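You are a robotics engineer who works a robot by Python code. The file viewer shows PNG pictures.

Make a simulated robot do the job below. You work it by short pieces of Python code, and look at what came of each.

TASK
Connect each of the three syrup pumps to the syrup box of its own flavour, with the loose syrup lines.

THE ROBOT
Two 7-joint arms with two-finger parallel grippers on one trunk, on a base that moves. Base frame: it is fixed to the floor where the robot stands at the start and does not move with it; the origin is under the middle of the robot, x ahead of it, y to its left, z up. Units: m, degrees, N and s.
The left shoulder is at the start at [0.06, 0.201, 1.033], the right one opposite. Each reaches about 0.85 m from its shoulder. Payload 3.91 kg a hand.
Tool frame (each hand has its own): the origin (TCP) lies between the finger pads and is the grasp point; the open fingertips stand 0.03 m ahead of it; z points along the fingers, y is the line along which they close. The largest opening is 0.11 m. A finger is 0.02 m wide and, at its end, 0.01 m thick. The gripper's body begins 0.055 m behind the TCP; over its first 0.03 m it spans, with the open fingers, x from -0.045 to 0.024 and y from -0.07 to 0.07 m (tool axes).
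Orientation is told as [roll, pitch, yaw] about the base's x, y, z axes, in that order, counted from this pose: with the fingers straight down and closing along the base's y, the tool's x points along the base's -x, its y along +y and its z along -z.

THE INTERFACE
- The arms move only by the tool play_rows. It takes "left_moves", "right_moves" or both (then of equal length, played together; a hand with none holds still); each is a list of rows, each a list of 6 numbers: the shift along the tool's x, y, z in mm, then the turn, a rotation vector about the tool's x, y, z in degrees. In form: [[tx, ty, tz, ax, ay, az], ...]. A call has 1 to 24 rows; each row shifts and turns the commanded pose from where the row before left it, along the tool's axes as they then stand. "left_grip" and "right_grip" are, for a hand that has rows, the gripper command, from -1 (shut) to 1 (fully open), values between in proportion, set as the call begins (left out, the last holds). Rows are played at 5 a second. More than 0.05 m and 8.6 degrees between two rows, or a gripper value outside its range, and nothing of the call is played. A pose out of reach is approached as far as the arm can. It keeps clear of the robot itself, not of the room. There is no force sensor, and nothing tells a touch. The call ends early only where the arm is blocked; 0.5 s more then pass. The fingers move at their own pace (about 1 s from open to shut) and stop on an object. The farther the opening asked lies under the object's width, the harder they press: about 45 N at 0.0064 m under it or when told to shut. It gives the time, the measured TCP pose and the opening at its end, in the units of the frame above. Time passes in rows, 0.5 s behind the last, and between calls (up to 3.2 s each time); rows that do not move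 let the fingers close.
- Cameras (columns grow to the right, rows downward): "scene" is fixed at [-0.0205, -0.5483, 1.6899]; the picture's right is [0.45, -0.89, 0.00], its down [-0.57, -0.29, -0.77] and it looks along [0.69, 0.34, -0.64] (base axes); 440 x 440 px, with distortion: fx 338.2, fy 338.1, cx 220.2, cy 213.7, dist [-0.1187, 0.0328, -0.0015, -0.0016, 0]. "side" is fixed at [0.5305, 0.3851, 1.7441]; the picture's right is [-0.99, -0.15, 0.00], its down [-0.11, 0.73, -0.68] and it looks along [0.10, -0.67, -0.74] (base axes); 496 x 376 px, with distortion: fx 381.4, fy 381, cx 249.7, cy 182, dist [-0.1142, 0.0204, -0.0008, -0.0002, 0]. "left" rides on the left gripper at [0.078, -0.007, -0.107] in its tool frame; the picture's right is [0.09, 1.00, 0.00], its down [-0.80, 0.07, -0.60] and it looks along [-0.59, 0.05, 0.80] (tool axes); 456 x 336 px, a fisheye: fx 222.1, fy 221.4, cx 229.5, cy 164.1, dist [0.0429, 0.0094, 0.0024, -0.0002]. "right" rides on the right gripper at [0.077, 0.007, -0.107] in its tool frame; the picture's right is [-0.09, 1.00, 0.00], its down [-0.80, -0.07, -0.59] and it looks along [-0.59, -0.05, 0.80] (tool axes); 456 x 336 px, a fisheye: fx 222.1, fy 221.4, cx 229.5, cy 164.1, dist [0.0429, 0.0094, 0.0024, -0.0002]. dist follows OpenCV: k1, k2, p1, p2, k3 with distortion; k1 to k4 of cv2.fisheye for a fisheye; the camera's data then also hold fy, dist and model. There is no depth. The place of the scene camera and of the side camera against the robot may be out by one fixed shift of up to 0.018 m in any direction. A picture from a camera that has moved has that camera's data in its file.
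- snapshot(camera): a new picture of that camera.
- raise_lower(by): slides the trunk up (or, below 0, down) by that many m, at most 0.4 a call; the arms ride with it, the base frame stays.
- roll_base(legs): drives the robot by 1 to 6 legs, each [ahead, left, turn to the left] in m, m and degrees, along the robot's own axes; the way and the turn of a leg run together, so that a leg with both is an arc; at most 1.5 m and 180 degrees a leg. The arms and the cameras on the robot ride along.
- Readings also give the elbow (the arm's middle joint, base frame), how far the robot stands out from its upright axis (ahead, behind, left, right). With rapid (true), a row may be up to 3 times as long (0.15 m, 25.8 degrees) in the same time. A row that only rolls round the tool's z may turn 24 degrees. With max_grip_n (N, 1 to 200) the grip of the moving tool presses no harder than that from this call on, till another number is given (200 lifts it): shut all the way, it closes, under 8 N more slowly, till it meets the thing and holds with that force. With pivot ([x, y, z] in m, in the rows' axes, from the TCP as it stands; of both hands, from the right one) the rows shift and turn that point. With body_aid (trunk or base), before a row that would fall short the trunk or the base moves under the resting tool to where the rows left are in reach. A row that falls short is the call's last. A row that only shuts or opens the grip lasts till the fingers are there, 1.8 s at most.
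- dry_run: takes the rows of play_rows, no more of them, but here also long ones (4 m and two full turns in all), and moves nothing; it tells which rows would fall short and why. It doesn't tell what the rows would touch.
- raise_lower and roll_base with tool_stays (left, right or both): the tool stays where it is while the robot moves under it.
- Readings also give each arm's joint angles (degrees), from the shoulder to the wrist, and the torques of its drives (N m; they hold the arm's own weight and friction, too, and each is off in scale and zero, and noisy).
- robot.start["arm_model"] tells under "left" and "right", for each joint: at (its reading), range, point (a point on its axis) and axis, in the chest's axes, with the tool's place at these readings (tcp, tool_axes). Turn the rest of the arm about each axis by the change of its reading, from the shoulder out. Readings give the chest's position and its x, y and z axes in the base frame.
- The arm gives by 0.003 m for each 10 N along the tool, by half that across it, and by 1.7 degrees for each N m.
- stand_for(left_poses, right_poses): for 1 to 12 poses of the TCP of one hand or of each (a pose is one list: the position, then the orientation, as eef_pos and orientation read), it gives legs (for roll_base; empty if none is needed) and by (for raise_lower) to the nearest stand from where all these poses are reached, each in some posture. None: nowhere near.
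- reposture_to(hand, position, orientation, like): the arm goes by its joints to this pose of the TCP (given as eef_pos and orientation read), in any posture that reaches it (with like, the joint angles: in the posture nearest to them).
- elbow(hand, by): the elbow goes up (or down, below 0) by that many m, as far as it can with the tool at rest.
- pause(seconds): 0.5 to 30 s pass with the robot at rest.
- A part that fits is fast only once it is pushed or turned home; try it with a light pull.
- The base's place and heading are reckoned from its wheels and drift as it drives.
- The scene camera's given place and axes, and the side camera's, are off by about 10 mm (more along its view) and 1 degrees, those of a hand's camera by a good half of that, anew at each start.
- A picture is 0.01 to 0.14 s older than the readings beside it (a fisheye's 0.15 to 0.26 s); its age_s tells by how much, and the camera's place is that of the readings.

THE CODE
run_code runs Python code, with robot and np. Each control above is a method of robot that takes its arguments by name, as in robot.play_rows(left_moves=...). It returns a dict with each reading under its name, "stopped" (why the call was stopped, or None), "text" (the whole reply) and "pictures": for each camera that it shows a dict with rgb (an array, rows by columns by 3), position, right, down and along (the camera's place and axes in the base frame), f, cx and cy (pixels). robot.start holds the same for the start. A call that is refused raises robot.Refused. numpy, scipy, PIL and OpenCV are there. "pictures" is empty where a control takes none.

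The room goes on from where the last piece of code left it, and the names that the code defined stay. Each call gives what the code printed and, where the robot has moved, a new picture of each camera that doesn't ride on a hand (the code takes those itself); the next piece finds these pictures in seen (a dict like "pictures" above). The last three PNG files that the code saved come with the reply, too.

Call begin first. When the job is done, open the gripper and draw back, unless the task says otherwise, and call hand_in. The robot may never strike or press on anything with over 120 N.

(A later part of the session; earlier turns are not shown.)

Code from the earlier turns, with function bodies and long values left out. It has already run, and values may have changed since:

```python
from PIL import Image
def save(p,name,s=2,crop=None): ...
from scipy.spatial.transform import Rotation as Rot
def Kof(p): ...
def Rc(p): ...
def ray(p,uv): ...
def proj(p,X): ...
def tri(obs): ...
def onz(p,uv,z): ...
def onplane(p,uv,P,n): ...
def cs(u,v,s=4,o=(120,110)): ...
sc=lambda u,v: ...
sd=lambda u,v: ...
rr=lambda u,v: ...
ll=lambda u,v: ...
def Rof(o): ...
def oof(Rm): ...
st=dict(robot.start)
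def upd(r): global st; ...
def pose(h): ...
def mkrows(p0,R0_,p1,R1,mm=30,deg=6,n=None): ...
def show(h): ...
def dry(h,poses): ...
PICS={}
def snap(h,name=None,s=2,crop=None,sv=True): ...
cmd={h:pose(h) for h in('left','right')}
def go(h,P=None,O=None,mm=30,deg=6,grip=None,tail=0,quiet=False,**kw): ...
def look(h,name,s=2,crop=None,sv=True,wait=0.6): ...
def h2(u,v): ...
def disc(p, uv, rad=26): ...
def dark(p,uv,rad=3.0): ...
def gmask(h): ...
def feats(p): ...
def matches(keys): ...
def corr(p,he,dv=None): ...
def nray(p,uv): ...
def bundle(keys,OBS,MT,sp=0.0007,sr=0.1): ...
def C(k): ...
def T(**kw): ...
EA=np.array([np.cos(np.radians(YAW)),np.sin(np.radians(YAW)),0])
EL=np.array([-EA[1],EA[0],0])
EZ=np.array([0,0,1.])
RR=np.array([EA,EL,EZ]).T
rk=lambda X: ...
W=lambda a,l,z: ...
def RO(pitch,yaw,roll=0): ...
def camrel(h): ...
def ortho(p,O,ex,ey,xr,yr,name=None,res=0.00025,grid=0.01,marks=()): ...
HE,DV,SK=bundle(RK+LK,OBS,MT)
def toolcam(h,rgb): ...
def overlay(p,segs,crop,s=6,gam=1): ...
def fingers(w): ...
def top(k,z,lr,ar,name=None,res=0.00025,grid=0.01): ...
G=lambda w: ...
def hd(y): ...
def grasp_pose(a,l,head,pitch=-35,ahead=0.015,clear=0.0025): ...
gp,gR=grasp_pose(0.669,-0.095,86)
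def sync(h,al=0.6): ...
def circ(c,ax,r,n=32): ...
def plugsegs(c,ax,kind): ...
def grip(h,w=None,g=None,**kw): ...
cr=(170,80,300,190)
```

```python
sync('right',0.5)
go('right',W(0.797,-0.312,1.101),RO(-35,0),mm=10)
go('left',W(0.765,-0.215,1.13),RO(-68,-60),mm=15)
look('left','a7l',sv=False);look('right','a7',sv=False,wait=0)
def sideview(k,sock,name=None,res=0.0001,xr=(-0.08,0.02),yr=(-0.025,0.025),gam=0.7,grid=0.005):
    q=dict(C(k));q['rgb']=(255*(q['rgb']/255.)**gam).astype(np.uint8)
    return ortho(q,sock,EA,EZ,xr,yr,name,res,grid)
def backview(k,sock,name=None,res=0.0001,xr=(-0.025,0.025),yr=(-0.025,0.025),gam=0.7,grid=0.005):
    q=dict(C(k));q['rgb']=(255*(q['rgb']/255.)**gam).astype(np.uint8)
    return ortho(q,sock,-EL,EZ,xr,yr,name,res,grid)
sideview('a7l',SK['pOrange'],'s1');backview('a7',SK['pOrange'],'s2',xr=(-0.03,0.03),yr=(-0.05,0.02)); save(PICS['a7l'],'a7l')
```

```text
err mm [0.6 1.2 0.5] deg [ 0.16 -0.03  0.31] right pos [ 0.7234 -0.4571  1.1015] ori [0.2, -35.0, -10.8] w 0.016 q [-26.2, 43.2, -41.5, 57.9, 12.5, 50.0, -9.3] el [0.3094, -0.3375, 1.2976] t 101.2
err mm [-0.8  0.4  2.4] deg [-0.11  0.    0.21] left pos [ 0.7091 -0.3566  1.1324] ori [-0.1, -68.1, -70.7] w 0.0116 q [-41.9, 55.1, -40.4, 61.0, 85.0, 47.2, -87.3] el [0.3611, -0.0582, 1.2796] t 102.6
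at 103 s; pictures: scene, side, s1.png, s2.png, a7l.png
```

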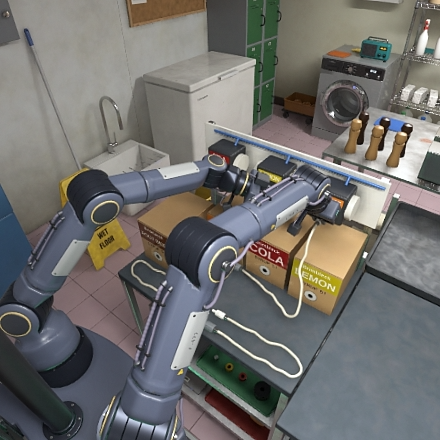

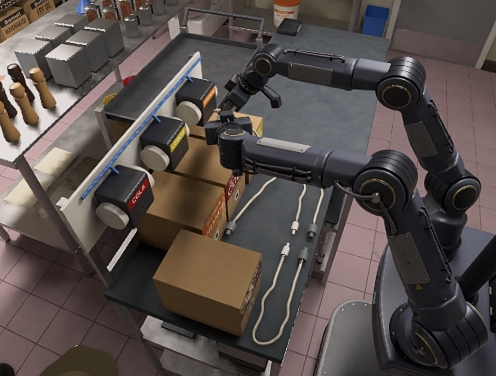

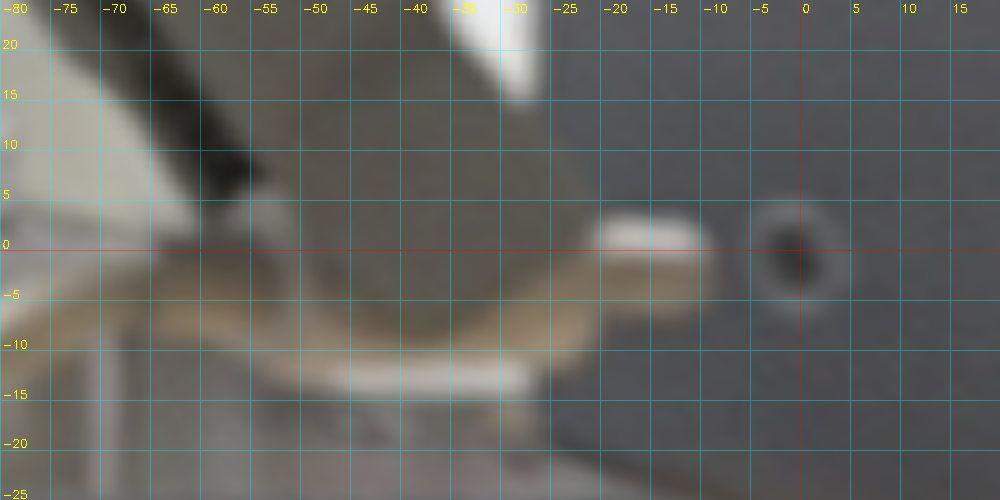

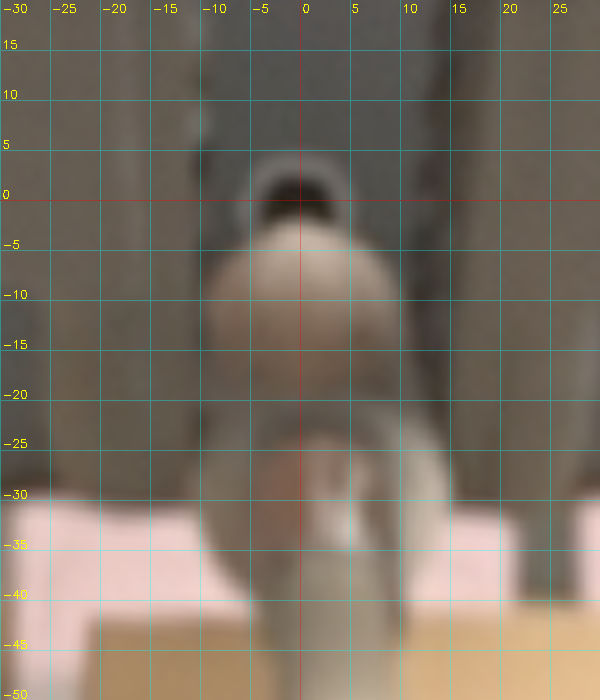

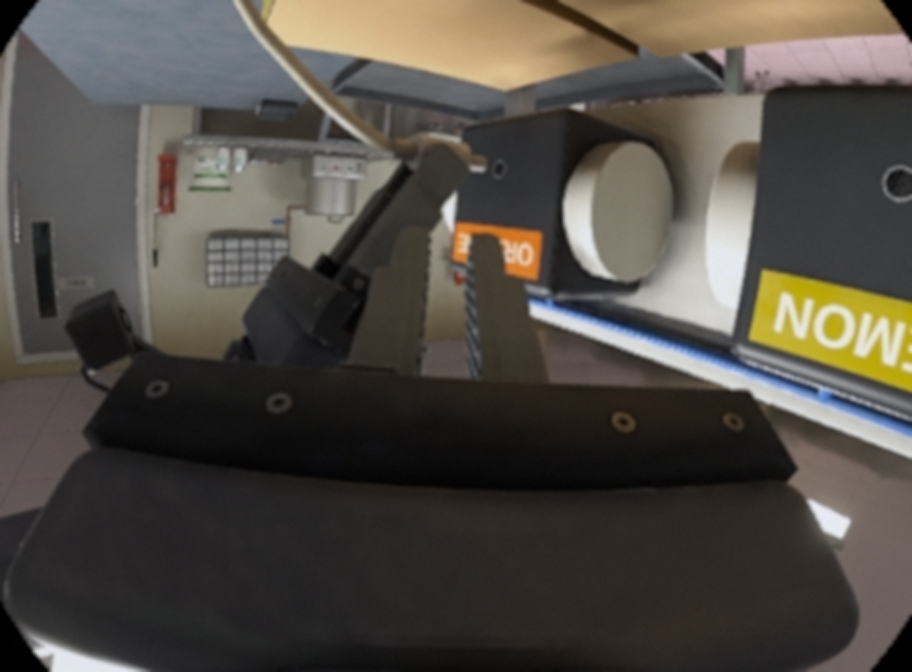

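```python
def settip(h,sock,off):  # off: tip minus socket, rack axes, mm, at the present commanded pose
    global TIP
    c,Rm=cmd[h];TIP=Rm.T@(sock+RR@(np.array(off)/1000)-c);print('TIP tool',TIP*1000)
def gotip(h,sock,off,Rm,mm=5,**kw):
    r=go(h,sock+RR@(np.array(off)/1000)-Rm@TIP,Rm,mm=mm,quiet=True,**kw)
    p,R2=pose(h);print('tip cmd',off,'meas',np.round(rk(p+R2@TIP-sock)*1000,1),'rot',np.round(rk(np.degrees(Rot.from_matrix(R2@Rm.T).as_rotvec())),2),'w',st[h+'_grip_width'],'tq',st[h+'_joint torques']);return r
def both(h,sock,nm,**kw):
    o='left' if h=='right' else 'right'
    look(o,nm+'o',sv=False);look(h,nm,sv=False,wait=0)
    a=sideview(nm+'o',sock,xr=(-0.07,0.02),yr=(-0.035,0.02),**kw);b=backview(nm,sock,yr=(-0.035,0.02),xr=(-0.022,0.022),**kw)
    Image.fromarray(np.hstack([a,b])).save(nm+'.png')
so=SK['pOrange']
settip('right',so,[-11.5,0.4,-0.9])
Ri=RO(-33,0)
gotip('right',so,[-3,0,0],Ri)
both('right',so,'a8')
```

```text
TIP tool [-23.4397   0.577   44.0268]
tip cmd [-3, 0, 0] meas [-2.3 -0.7  1. ] rot [ 0.17 -0.1   0.21] w 0.016 tq [-4.59, -14.18, -0.74, -6.2, 0.09, -0.57, -0.02]
at 105 s; pictures: scene, side, a8.png
```

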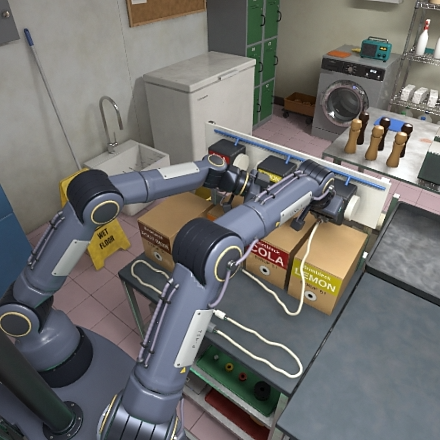

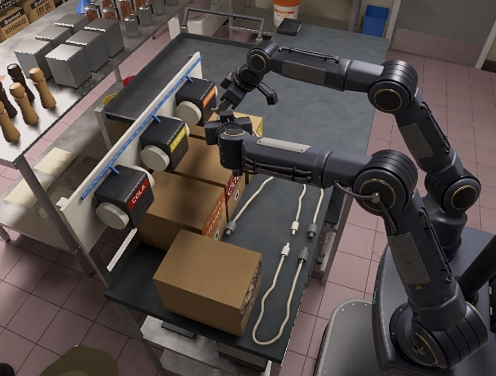

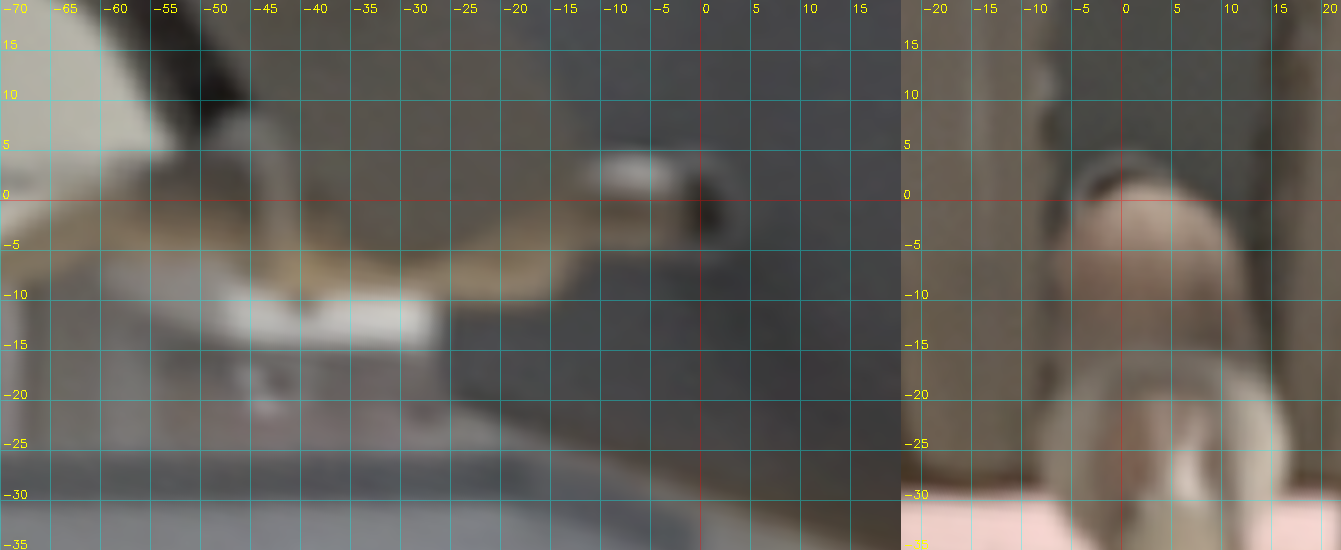

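```python
gotip('right',so,[-3,1.7,-0.6],Ri)
both('right',so,'a9')
```

```text
tip cmd [-3, 1.7, -0.6] meas [-2.6  2.2 -0.3] rot [ 0.17 -0.1   0.31] w 0.016 tq [-4.49, -13.43, -1.07, -6.54, -0.01, -0.49, 0.05]
at 106 s; pictures: scene, side, a9.png
```

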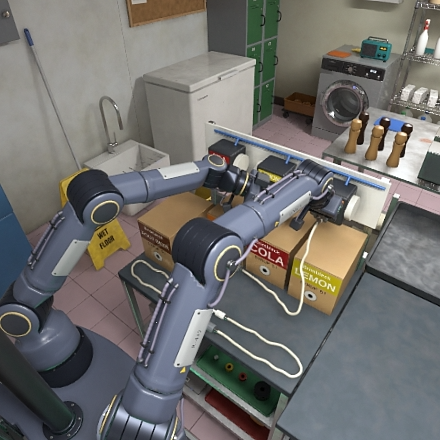

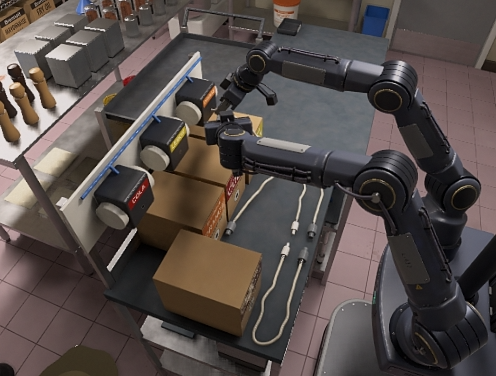

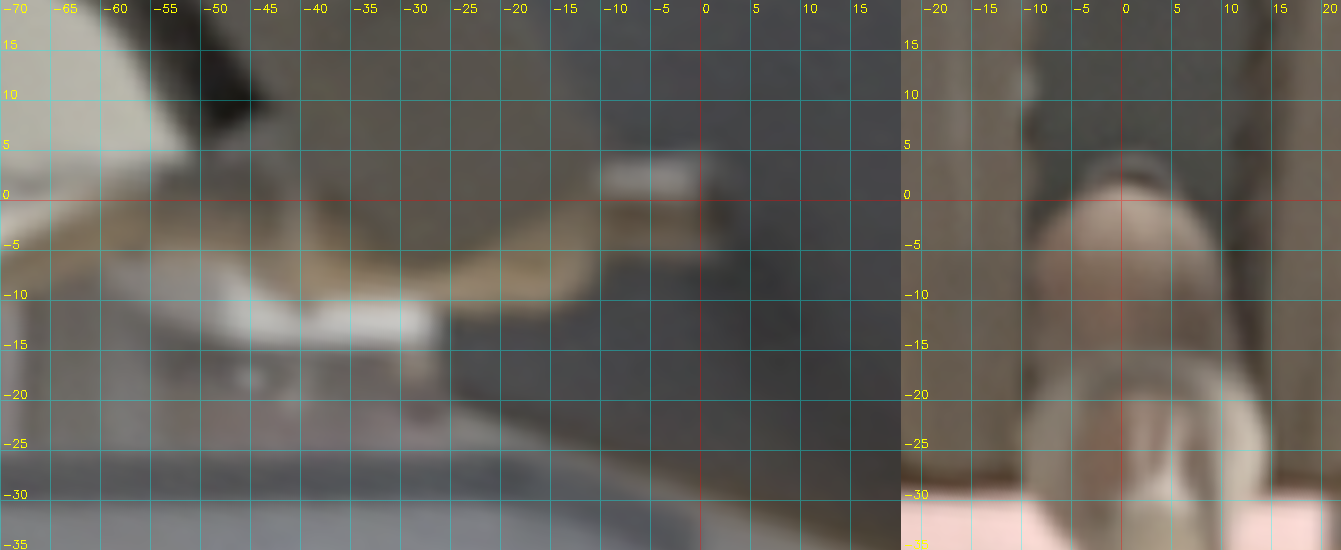

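```python
gotip('right',so,[2,1.2,-0.6],Ri,mm=2.5)
gotip('right',so,[6,1.2,-0.6],Ri,mm=2)
both('right',so,'a10')
```

```text
tip cmd [2, 1.2, -0.6] meas [3.  1.2 0.1] rot [-0.08 -0.   -0.05] w 0.016 tq [-5.78, -14.37, -0.22, -6.45, 0.32, -0.49, 0.0]
tip cmd [6, 1.2, -0.6] meas [3.5 1.8 0. ] rot [-0.17  0.2  -0.11] w 0.016 tq [-5.83, -14.06, 0.32, -8.11, 0.58, -1.17, -0.04]
at 109 s; pictures: scene, side, a10.png
```

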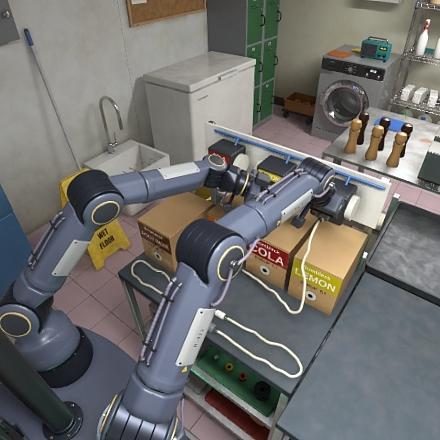

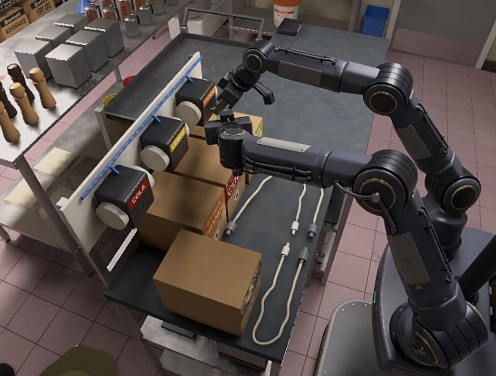

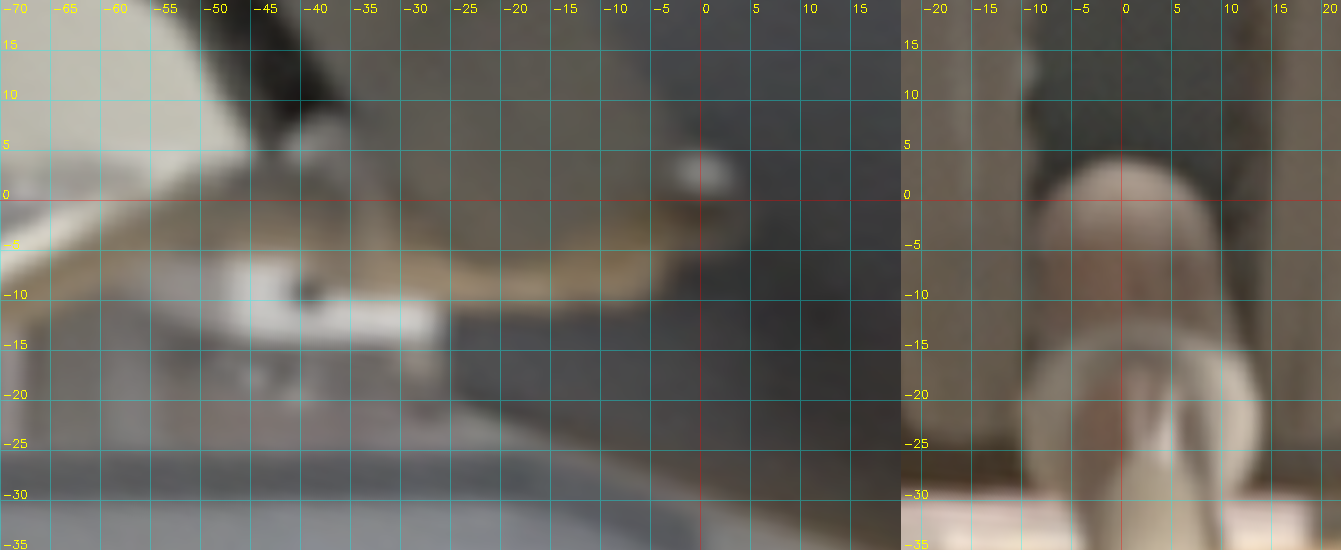

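```python
for d in (9,12):
    gotip('right',so,[d,1.2,-0.6],Ri,mm=1.5)
both('right',so,'a11')
```

```text
tip cmd [9, 1.2, -0.6] meas [7.4 0.7 1.2] rot [-0.17  0.2  -0.01] w 0.016 tq [-5.87, -14.15, 0.31, -8.03, 0.57, -1.17, 0.01]
tip cmd [12, 1.2, -0.6] meas [8.9 1.5 0.8] rot [-0.   0.6  0. ] w 0.016 tq [-5.63, -14.13, 0.24, -8.74, 0.59, -1.82, 0.02]
at 111 s; pictures: scene, side, a11.png
```

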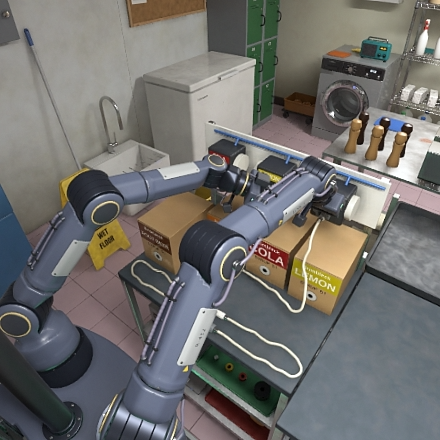

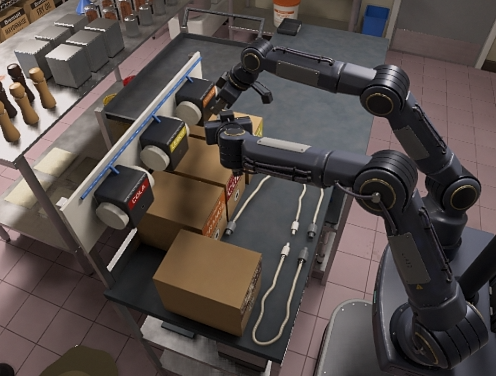

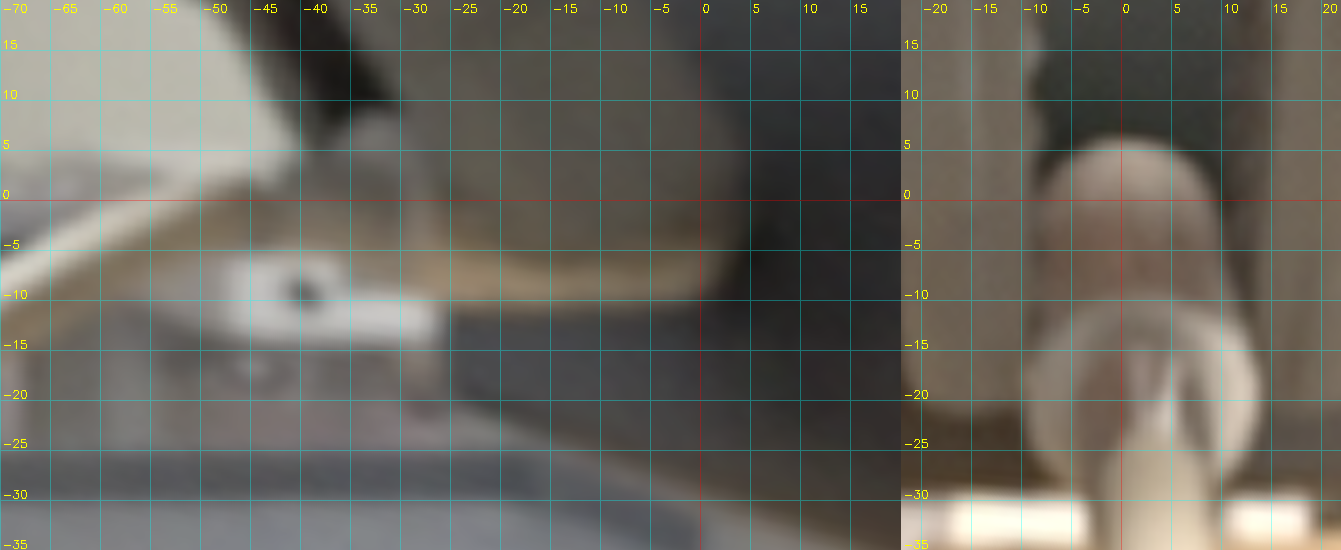

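```python
for d in (15,18):
    gotip('right',so,[d,1.2,-0.6],Ri,mm=1.5)
both('right',so,'a12')
```

```text
tip cmd [15, 1.2, -0.6] meas [10.3 -0.1 -0.1] rot [ 0.   0.9 -0.1] w 0.016 tq [-5.51, -14.14, 0.14, -9.28, 0.59, -2.46, -0.04]
tip cmd [18, 1.2, -0.6] meas [14.5  0.3  0.9] rot [-0.   0.7  0. ] w 0.016 tq [-5.58, -14.55, -0.03, -8.54, 0.51, -2.11, -0.04]
at 113 s; pictures: scene, side, a12.png
```

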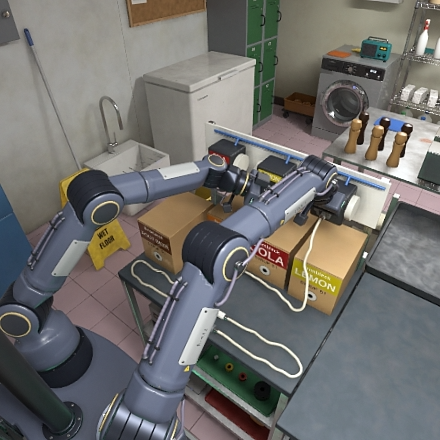

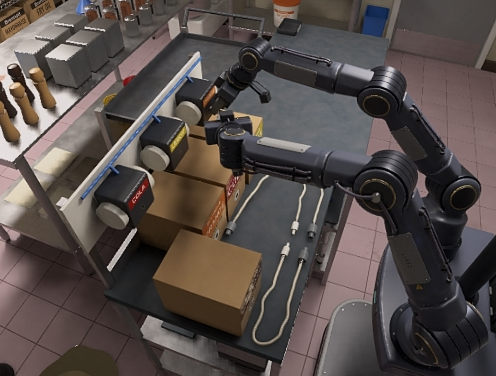

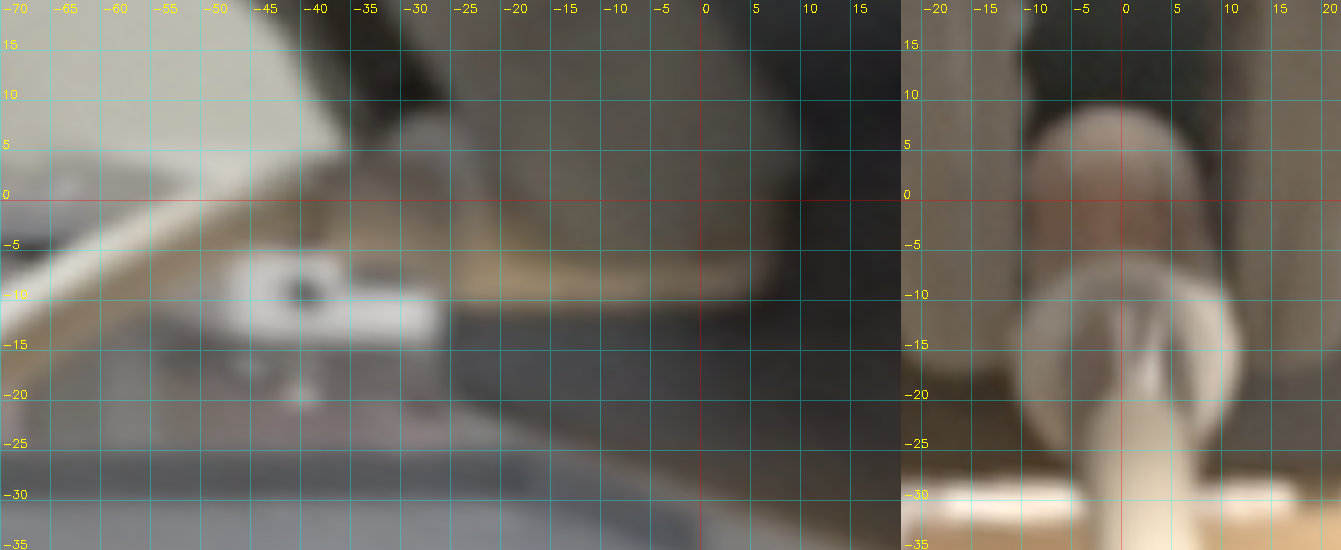

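```python
gotip('right',so,[21,1.2,-0.6],Ri,mm=1.5)
both('right',so,'a13')
gotip('right',so,[15,1.0,-0.3],Ri,mm=2)
gotip('right',so,[11.5,1.0,-0.3],Ri,mm=1.5)
both('right',so,'a14')
gotip('right',so,[15,1.0,-0.3],Ri,mm=2)
```

```text
tip cmd [21, 1.2, -0.6] meas [13.9  0.2 -0.6] rot [0. 1. 0.] w 0.016 tq [-5.2, -14.3, -0.15, -9.87, 0.53, -2.95, 0.01]
tip cmd [15, 1.0, -0.3] meas [13.8  0.2 -0.2] rot [-0.   0.1 -0. ] w 0.016 tq [-5.25, -14.26, -0.22, -6.69, 0.29, -0.85, -0.05]
tip cmd [11.5, 1.0, -0.3] meas [14.2  0.9  0.6] rot [-0.17 -0.3  -0.11] w 0.016 tq [-6.24, -15.43, -0.19, -5.95, 0.3, 0.27, 0.01]
tip cmd [15, 1.0, -0.3] meas [14.1  1.   0.7] rot [0. 0. 0.] w 0.016 tq [-5.63, -15.07, -0.21, -7.33, 0.34, -0.55, 0.02]
at 117 s; pictures: scene, side, a13.png, a14.png
```

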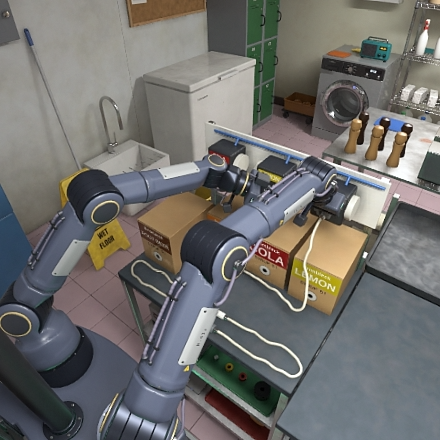

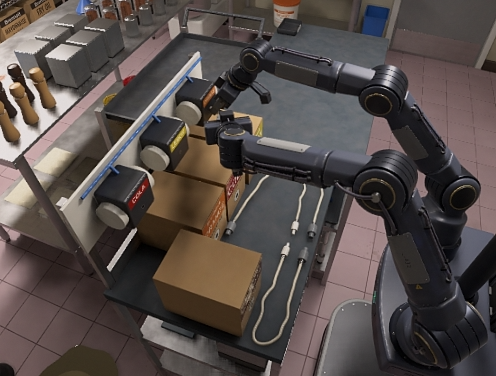

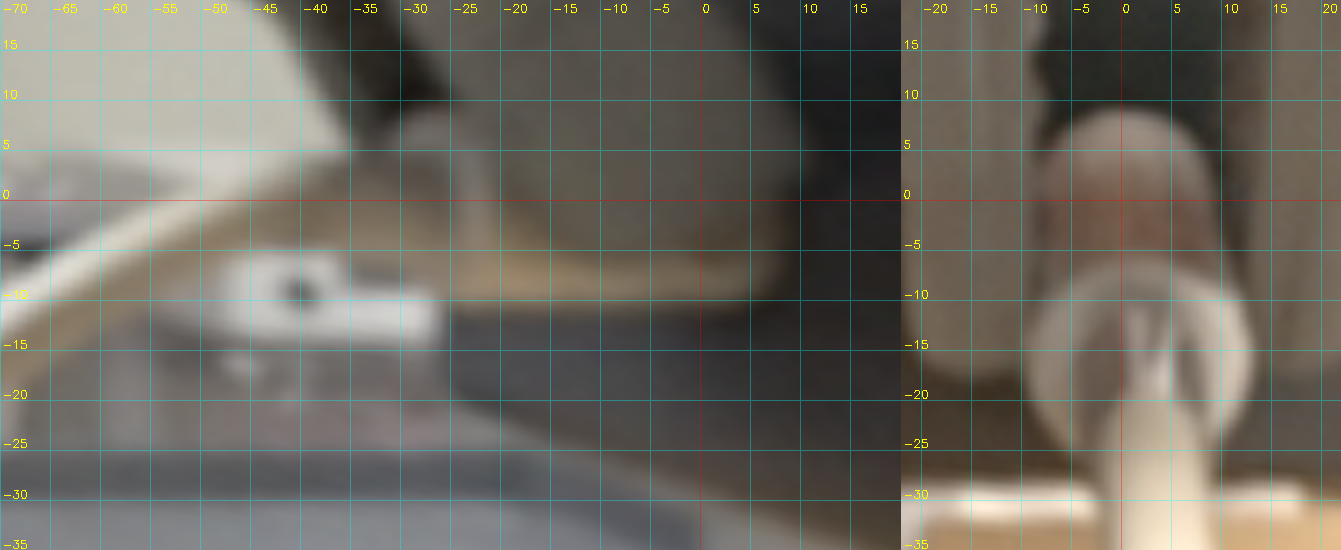

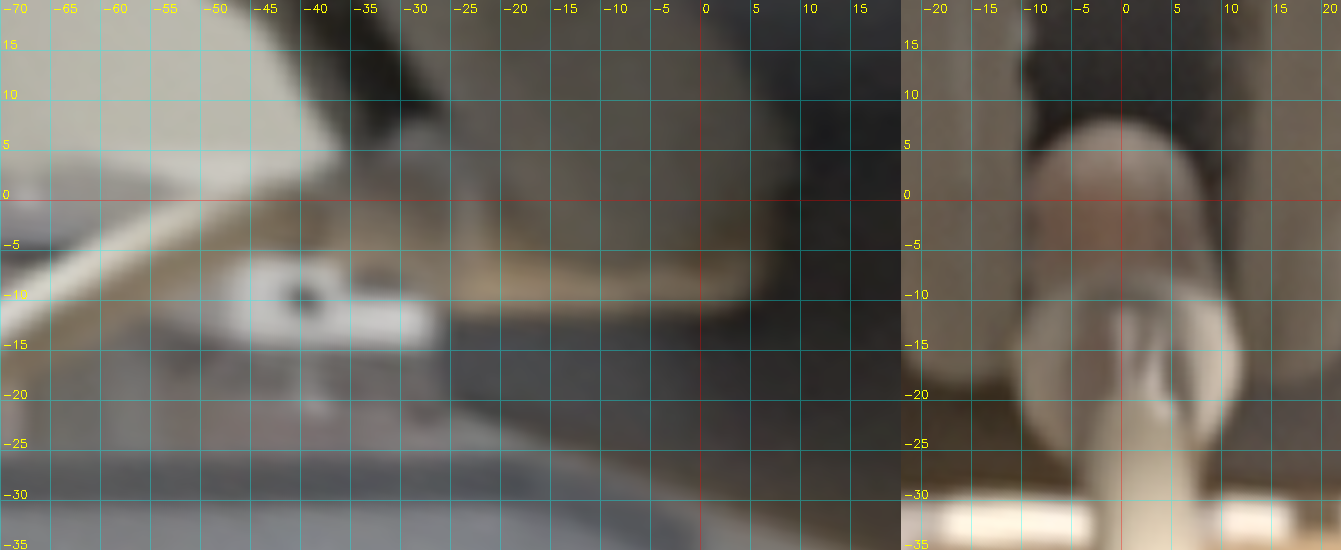

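```python
gotip('right',so,[9.5,1.0,-0.3],Ri,mm=1.5,tail=2)
gotip('right',so,[19,1.0,-0.3],Ri,mm=2)
gotip('right',so,[15,1.0,-0.3],Ri,mm=2)
grip('right',0.04)
c,Rm=cmd['right']
go('right',c-0.03*Rm[:,2],mm=10,quiet=True)
go('right',c-0.04*Rm[:,2]+[0,0,0.02]-0.02*EA,mm=10)
both('right',so,'a15'); save(PICS['a15'],'z')
```

```text
tip cmd [9.5, 1.0, -0.3] meas [12.8  1.4  0.4] rot [-0.  -0.5 -0.1] w 0.0161 tq [-6.16, -15.61, -0.18, -5.68, 0.27, 0.79, -0.02]
tip cmd [19, 1.0, -0.3] meas [12.2  1.1 -0.6] rot [ 0.08  0.7  -0.05] w 0.016 tq [-5.83, -13.86, 0.21, -8.23, 0.58, -2.08, 0.02]
tip cmd [15, 1.0, -0.3] meas [12.3  0.9 -0.3] rot [-0.08  0.   -0.15] w 0.016 tq [-5.84, -14.07, -0.15, -6.71, 0.37, -0.75, -0.05]
right pos [ 0.7474 -0.4629  1.1032] ori [0.0, -32.8, -11.0] w 0.0397 q [-20.9, 49.4, -39.7, 44.1, 13.3, 58.7, -7.8] el [0.3405, -0.3448, 1.2724] t 122.4
err mm [-0.3  3.   2.1] deg [0.04 0.2  0.  ] right pos [ 0.7084 -0.452   1.1588] ori [0.0, -32.8, -11.0] w 0.0397 q [-27.1, 41.2, -41.7, 49.7, 9.7, 62.0, -6.6] el [0.2986, -0.3399, 1.3077] t 125.0
at 126 s; pictures: scene, side, a15.png, z.png
```

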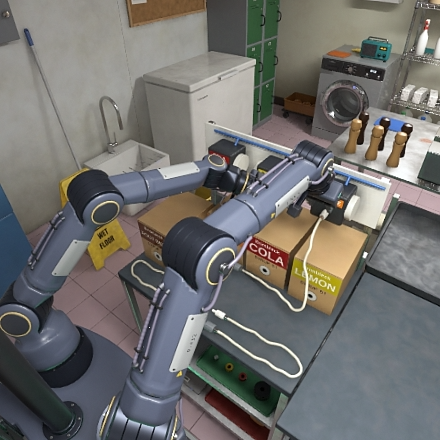

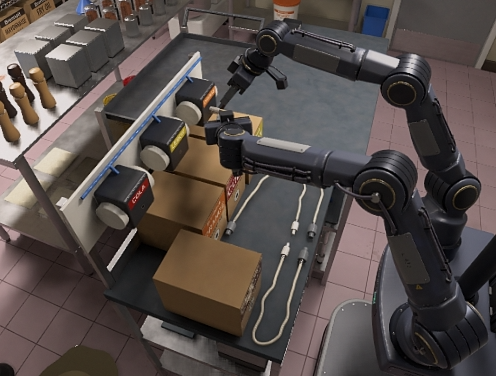

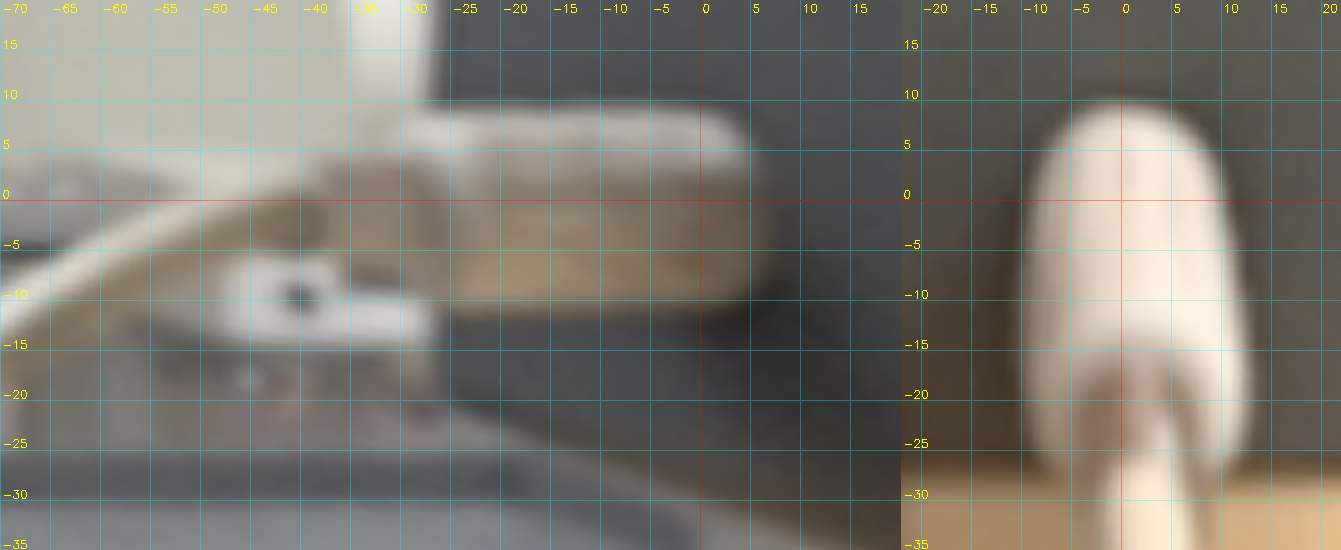

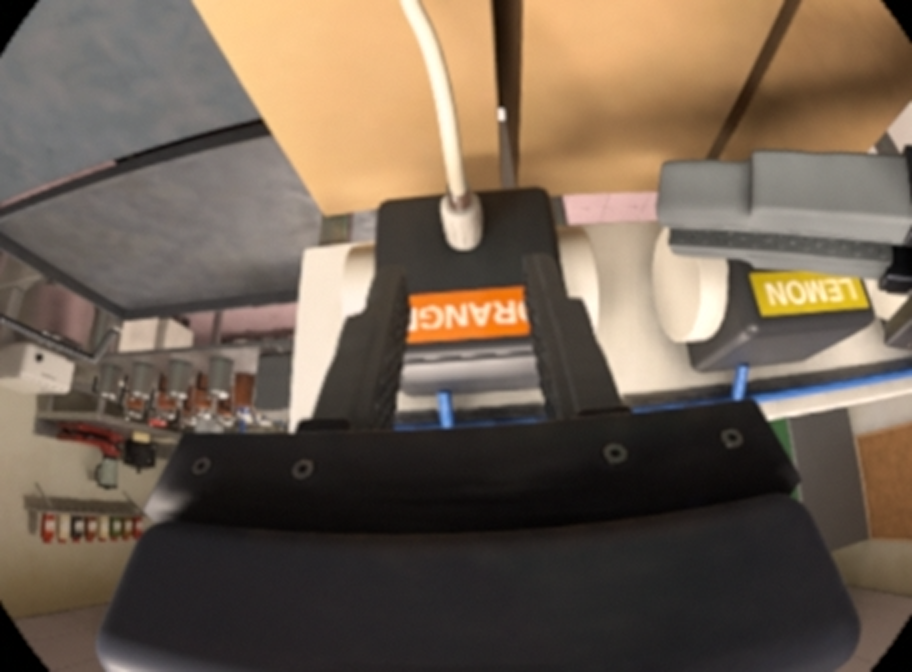

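```python
go('left',W(0.68,-0.07,1.16),RO(-62,-60),mm=25,quiet=True)
go('left',W(0.50,0.14,1.17),RO(-35,-60),mm=30,grip=1)
go('right',W(0.64,-0.26,1.17),RO(-25,10),mm=25,quiet=True)
go('right',W(0.60,-0.12,1.06),RO(-5,30),mm=25,grip=1)
look('right','a16')
top('a16',0.8345,(-0.35,0.05),(0.47,0.76),'t1',res=0.0004,grid=0.02);
```

```text
err mm [-2.1  1.3 -0.9] deg [-0.28 -0.1   0.4 ] left pos [0.5154 0.0433 1.1691] ori [0.0, -35.3, -70.6] w 0.1098 q [-70.7, -15.5, -58.1, 97.6, -6.2, 71.4, -50.2] el [0.1906, 0.28, 1.3117] t 130.0
err mm [-2.9  0.8  0.8] deg [ 0.09  0.03 -0.19] right pos [ 0.5632 -0.2315  1.0608] ori [0.1, -5.0, 18.8] w 0.11 q [-50.4, 37.9, -35.9, 78.0, 3.4, 71.7, -11.7] el [0.2437, -0.2766, 1.3383] t 134.6
at 135 s; pictures: scene, side, a16.png, t1.png
```

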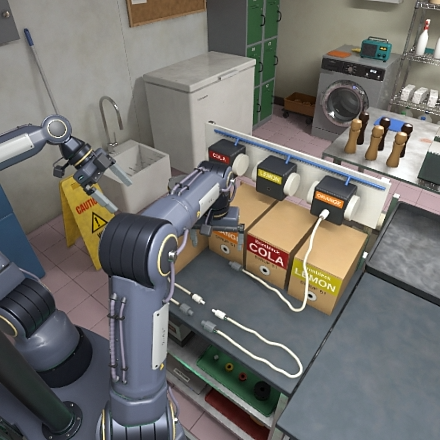

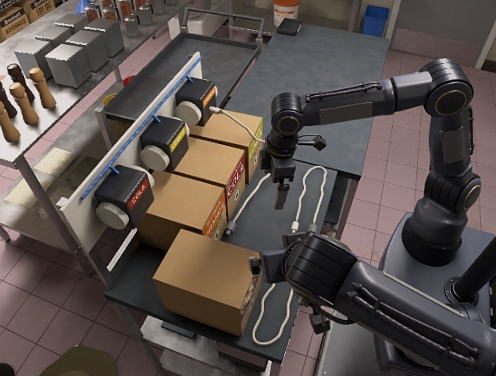

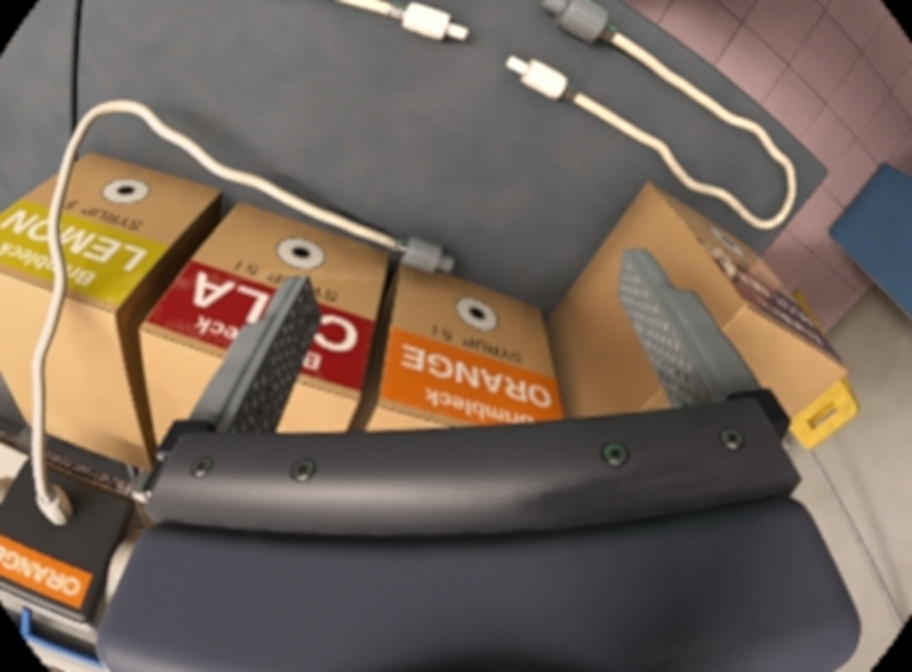

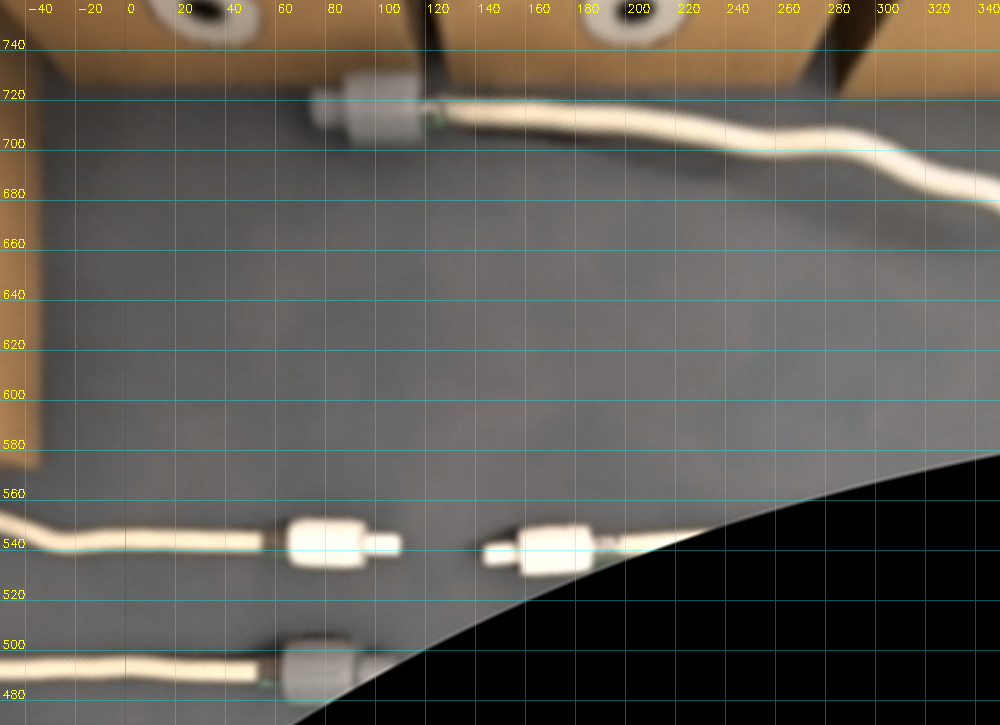

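```python
go('right',W(0.60,-0.16,0.91),RO(-35,0),mm=25)
look('right','a17')
```

```text
err mm [-0.5  2.4  0.6] deg [ 0.14 -0.13 -0.09] right pos [ 0.5579 -0.2691  0.9106] ori [0.2, -35.1, -11.2] w 0.11 q [-59.4, 46.6, -47.4, 115.8, 9.4, 3.5, 14.2] el [0.2479, -0.2179, 1.3228] t 137.2
at 138 s; pictures: scene, side, a17.png
```

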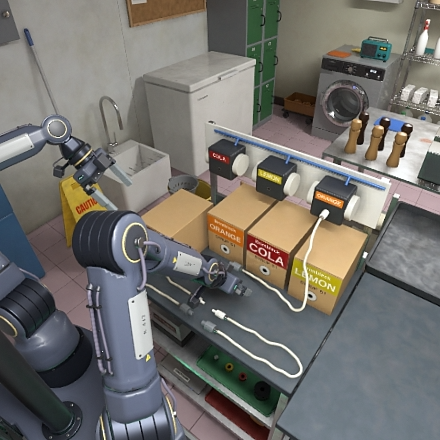

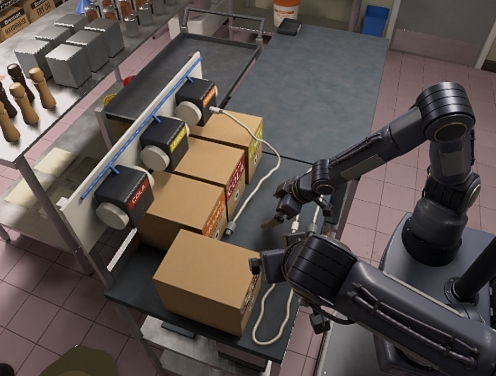

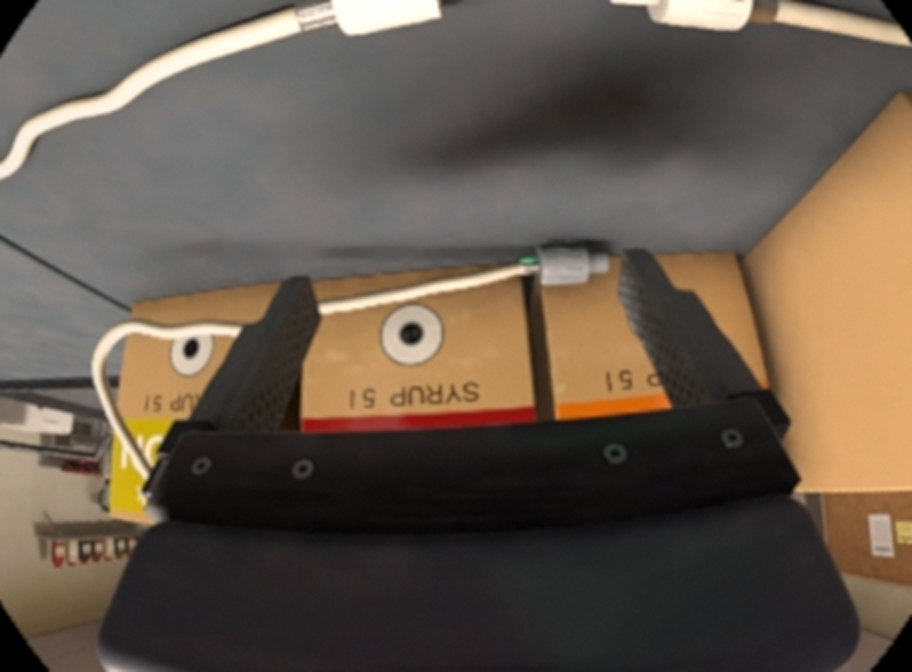

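```python
def dens(pl,n=12):
    pl=np.array([h2(*q) for q in pl]);return np.vstack([np.linspace(pl[i],pl[i+1],n,endpoint=False) for i in range(len(pl)-1)]+[pl[-1:]])
def tricurve(k1,pts,k2,pl):
    D=dens(pl);p1,p2=C(k1),C(k2);out=[]
    for q in pts:
        res=[tri([(p1,h2(*q)),(p2,d)]) for d in D];X,e=min(res,key=lambda r:np.abs(r[1]).sum());out.append(X);print(q,rk(X),e)
    return out
pl16=[(398,245),(365,234),(330,219),(290,199),(250,180),(220,171),(190,147),(160,129),(140,111),(118,106),(92,115),(73,148),(58,200),(54,240),(60,290),(45,345),(37,400),(38,460),(42,490)]
H=tricurve('a17',[(520,269),(480,278),(440,288),(400,295),(360,302),(325,308),(235,330),(200,329),(160,331),(125,328),(103,350),(100,385),(115,425)],'a16',pl16)
print(rk(T(a16=(424,255),a17=(564,267))[0]))
```

```text
(520, 269) [ 0.7146 -0.1301  0.8367] [[-0.3, 0.0], [0.2, 0.1]]
(480, 278) [ 0.712  -0.1546  0.8419] [[-0.4, 0.0], [0.3, 0.1]]
(440, 288) [ 0.7058 -0.1778  0.8491] [[-0.3, 0.0], [0.2, 0.1]]
(400, 295) [ 0.7    -0.1998  0.8539] [[-0.0, -0.0], [0.0, 0.0]]
(360, 302) [ 0.6937 -0.2217  0.8588] [[-0.3, -0.0], [0.2, 0.1]]
(325, 308) [ 0.6889 -0.2406  0.8625] [[-0.4, -0.0], [0.2, 0.2]]
(235, 330) [ 2.0058 -1.1779  0.3707] [[-0.0, -0.0], [0.0, 0.0]]
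(200, 329) [ 1.0126 -0.5787  0.7415] [[0.0, -0.0], [-0.0, 0.0]]
(160, 331) [ 0.6579 -0.327   0.8795] [[0.0, -0.0], [-0.0, -0.0]]
(125, 328) [ 0.6523 -0.3496  0.8779] [[-0.0, -0.0], [0.0, 0.0]]
(103, 350) [ 0.657  -0.3709  0.8881] [[-0.0, -0.0], [0.0, 0.0]]
(100, 385) [ 0.6482 -0.3585  0.9109] [[-0.0, -0.0], [0.0, 0.1]]
(115, 425) [ 0.6619 -0.3573  0.9307] [[-0.0, -0.0], [0.0, 0.0]]
[ 0.7147 -0.1023  0.8373]
at 138 s; pictures: none, as the robot has not moved
```

```python
OBST={'table':((0.458,1.0),(-0.46,0.23),(0.6,0.8215)),'table2':((0.37,1.2),(-1.2,-0.455),(0.6,0.826)),
'lemon':((0.728,0.94),(-0.433,-0.288),(0.8,0.989)),'cola':((0.733,0.94),(-0.272,-0.126),(0.8,0.988)),'orange':((0.733,0.94),(-0.115,0.031),(0.8,0.988)),
'root':((0.572,0.783),(0.041,0.19),(0.8,0.99)),'board':((0.92,0.96),(-0.45,0.2),(0.8,1.2))}
for n in('pCola','pLemon','pOrange'):
    l=rk(SK[n])[1];OBST[n]=((0.853,0.93),(l-0.066,l+0.066),(1.05,1.148))
def boxpts(x,y,z,n=5): return np.array(np.meshgrid(np.linspace(*x,n),np.linspace(*y,n),np.linspace(*z,n))).reshape(3,-1).T
def gpts(w):
    d={}
    d['finger']=np.vstack([boxpts((-.01,.01),(s*w/2,s*(w/2+.01)),(0.01,.03),3) for s in(-1,1)]+[boxpts((-.01,.01),(s*w/2,s*(w/2+.015)),(-.055,.01),4) for s in(-1,1)])
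    d['housing']=np.vstack([boxpts((-.025,.025),(-.056,.056),(-.105,-.053),7),boxpts((-.047,-.02),(-.017,.017),(-.095,-.058),4)])
    d['cam']=boxpts((.072,.102),(-.022,.022),(-.14,-.107),4)
    t=np.linspace(0,2*np.pi,16);d['wrist']=np.vstack([np.c_[r*np.cos(t),r*np.sin(t),z+0*t] for r,z in[(.036,-.11),(.036,-.14),(.045,-.165),(.055,-.19),(.055,-.22),(.04,-.25)]])
    return d
def clear(P,Rm,w,thr=0.03):
    out=[]
    for part,pts in gpts(w).items():
        X=(P+pts@Rm.T)@RR
        for n,b in OBST.items():
            b=np.array(b);dd=np.maximum(b[:,0]-X,X-b[:,1]);dist=np.linalg.norm(np.maximum(dd,0),axis=1)+np.minimum(dd.max(1),0)
            if dist.min()<thr: out.append((part,n,round(float(dist.min())*1000,1)))
    return out
def lean(Rm,head,ang): return Rot.from_rotvec(np.radians(ang)*hd(head)).as_matrix()@Rm
Hp=W(0.700,-0.200,0.854)
for ang in(-20,-25,-30):
    Rp=lean(RO(-25,73),73,ang);Pp=Hp-0.022*Rp[:,2];print(ang,rk(Rp[:,2]),clear(Pp,Rp,0.022))
Rp=lean(RO(-25,73),73,-22);Pp=Hp-0.022*Rp[:,2]
print(dry('right',[(W(0.58,-0.2,1.0),RO(-25,0)),(Pp-0.12*Rp[:,2],Rp),(Pp,Rp)]))
```

```text
-20 [ 0.42    0.3135 -0.8517] [('finger', 'table', 14.5), ('finger', 'cola', 9.5), ('housing', 'lemon', 28.6), ('housing', 'cola', 11.0)]
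-25 [ 0.4898  0.2922 -0.8214] [('finger', 'table', 13.2), ('finger', 'cola', 9.9), ('housing', 'cola', 18.8)]
-30 [ 0.5569  0.2717 -0.7849] [('finger', 'table', 12.1), ('finger', 'cola', 10.5), ('housing', 'cola', 26.8)]
every row is in reach
at 138 s; pictures: scene, side
```

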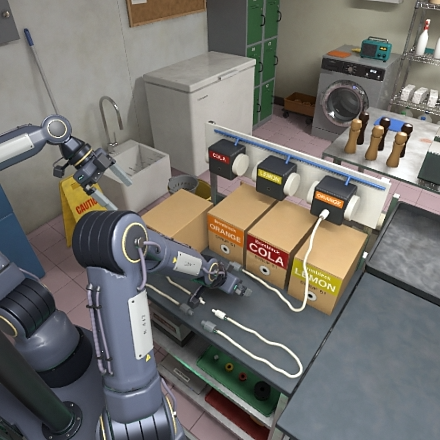

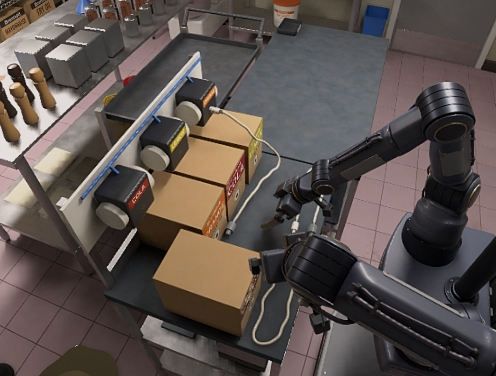

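```python
Rp=lean(RO(-15,73),73,-25);Pp=Hp-0.021*Rp[:,2];print(clear(Pp,Rp,0.024))
go('right',W(0.57,-0.2,1.0),RO(-20,0),quiet=True,grip=G(0.024))
go('right',Pp-0.13*Rp[:,2],Rp);sync('right',0.5)
go('right',Pp-0.035*Rp[:,2],Rp,mm=15)
look('right','a18',sv=False)
p,Rm=pose('right')
Image.fromarray(overlay(C('a18'),[(np.array(H[:6]),(255,0,0)),(np.array([p+Rm[:,2]*t for t in(0.03,0.045,0.056)]),(0,255,0)),(Hp,(0,0,255))],(100,0,360,230),4)).save('z.png')
```

```text
[('finger', 'table', 13.0), ('finger', 'cola', 8.0), ('housing', 'cola', 14.5)]
err mm [-2.4 -1.4  0.5] deg [ 0.02 -0.04  0.13] right pos [ 0.5738 -0.3369  0.9867] ori [-25.8, -13.6, 68.6] w 0.0237 q [-31.7, 25.7, -24.6, 104.9, -11.5, 26.1, -60.9] el [0.2154, -0.3613, 1.3452] t 142.2
err mm [1.4 0.3 2.3] deg [ 0.02 -0.04  0.03] right pos [ 0.6234 -0.3317  0.9053] ori [-25.8, -13.6, 68.5] w 0.0237 q [-23.4, 40.6, -19.7, 98.6, -9.0, 16.7, -62.5] el [0.3019, -0.3545, 1.3036] t 143.9
at 145 s; pictures: scene, side, z.png
```

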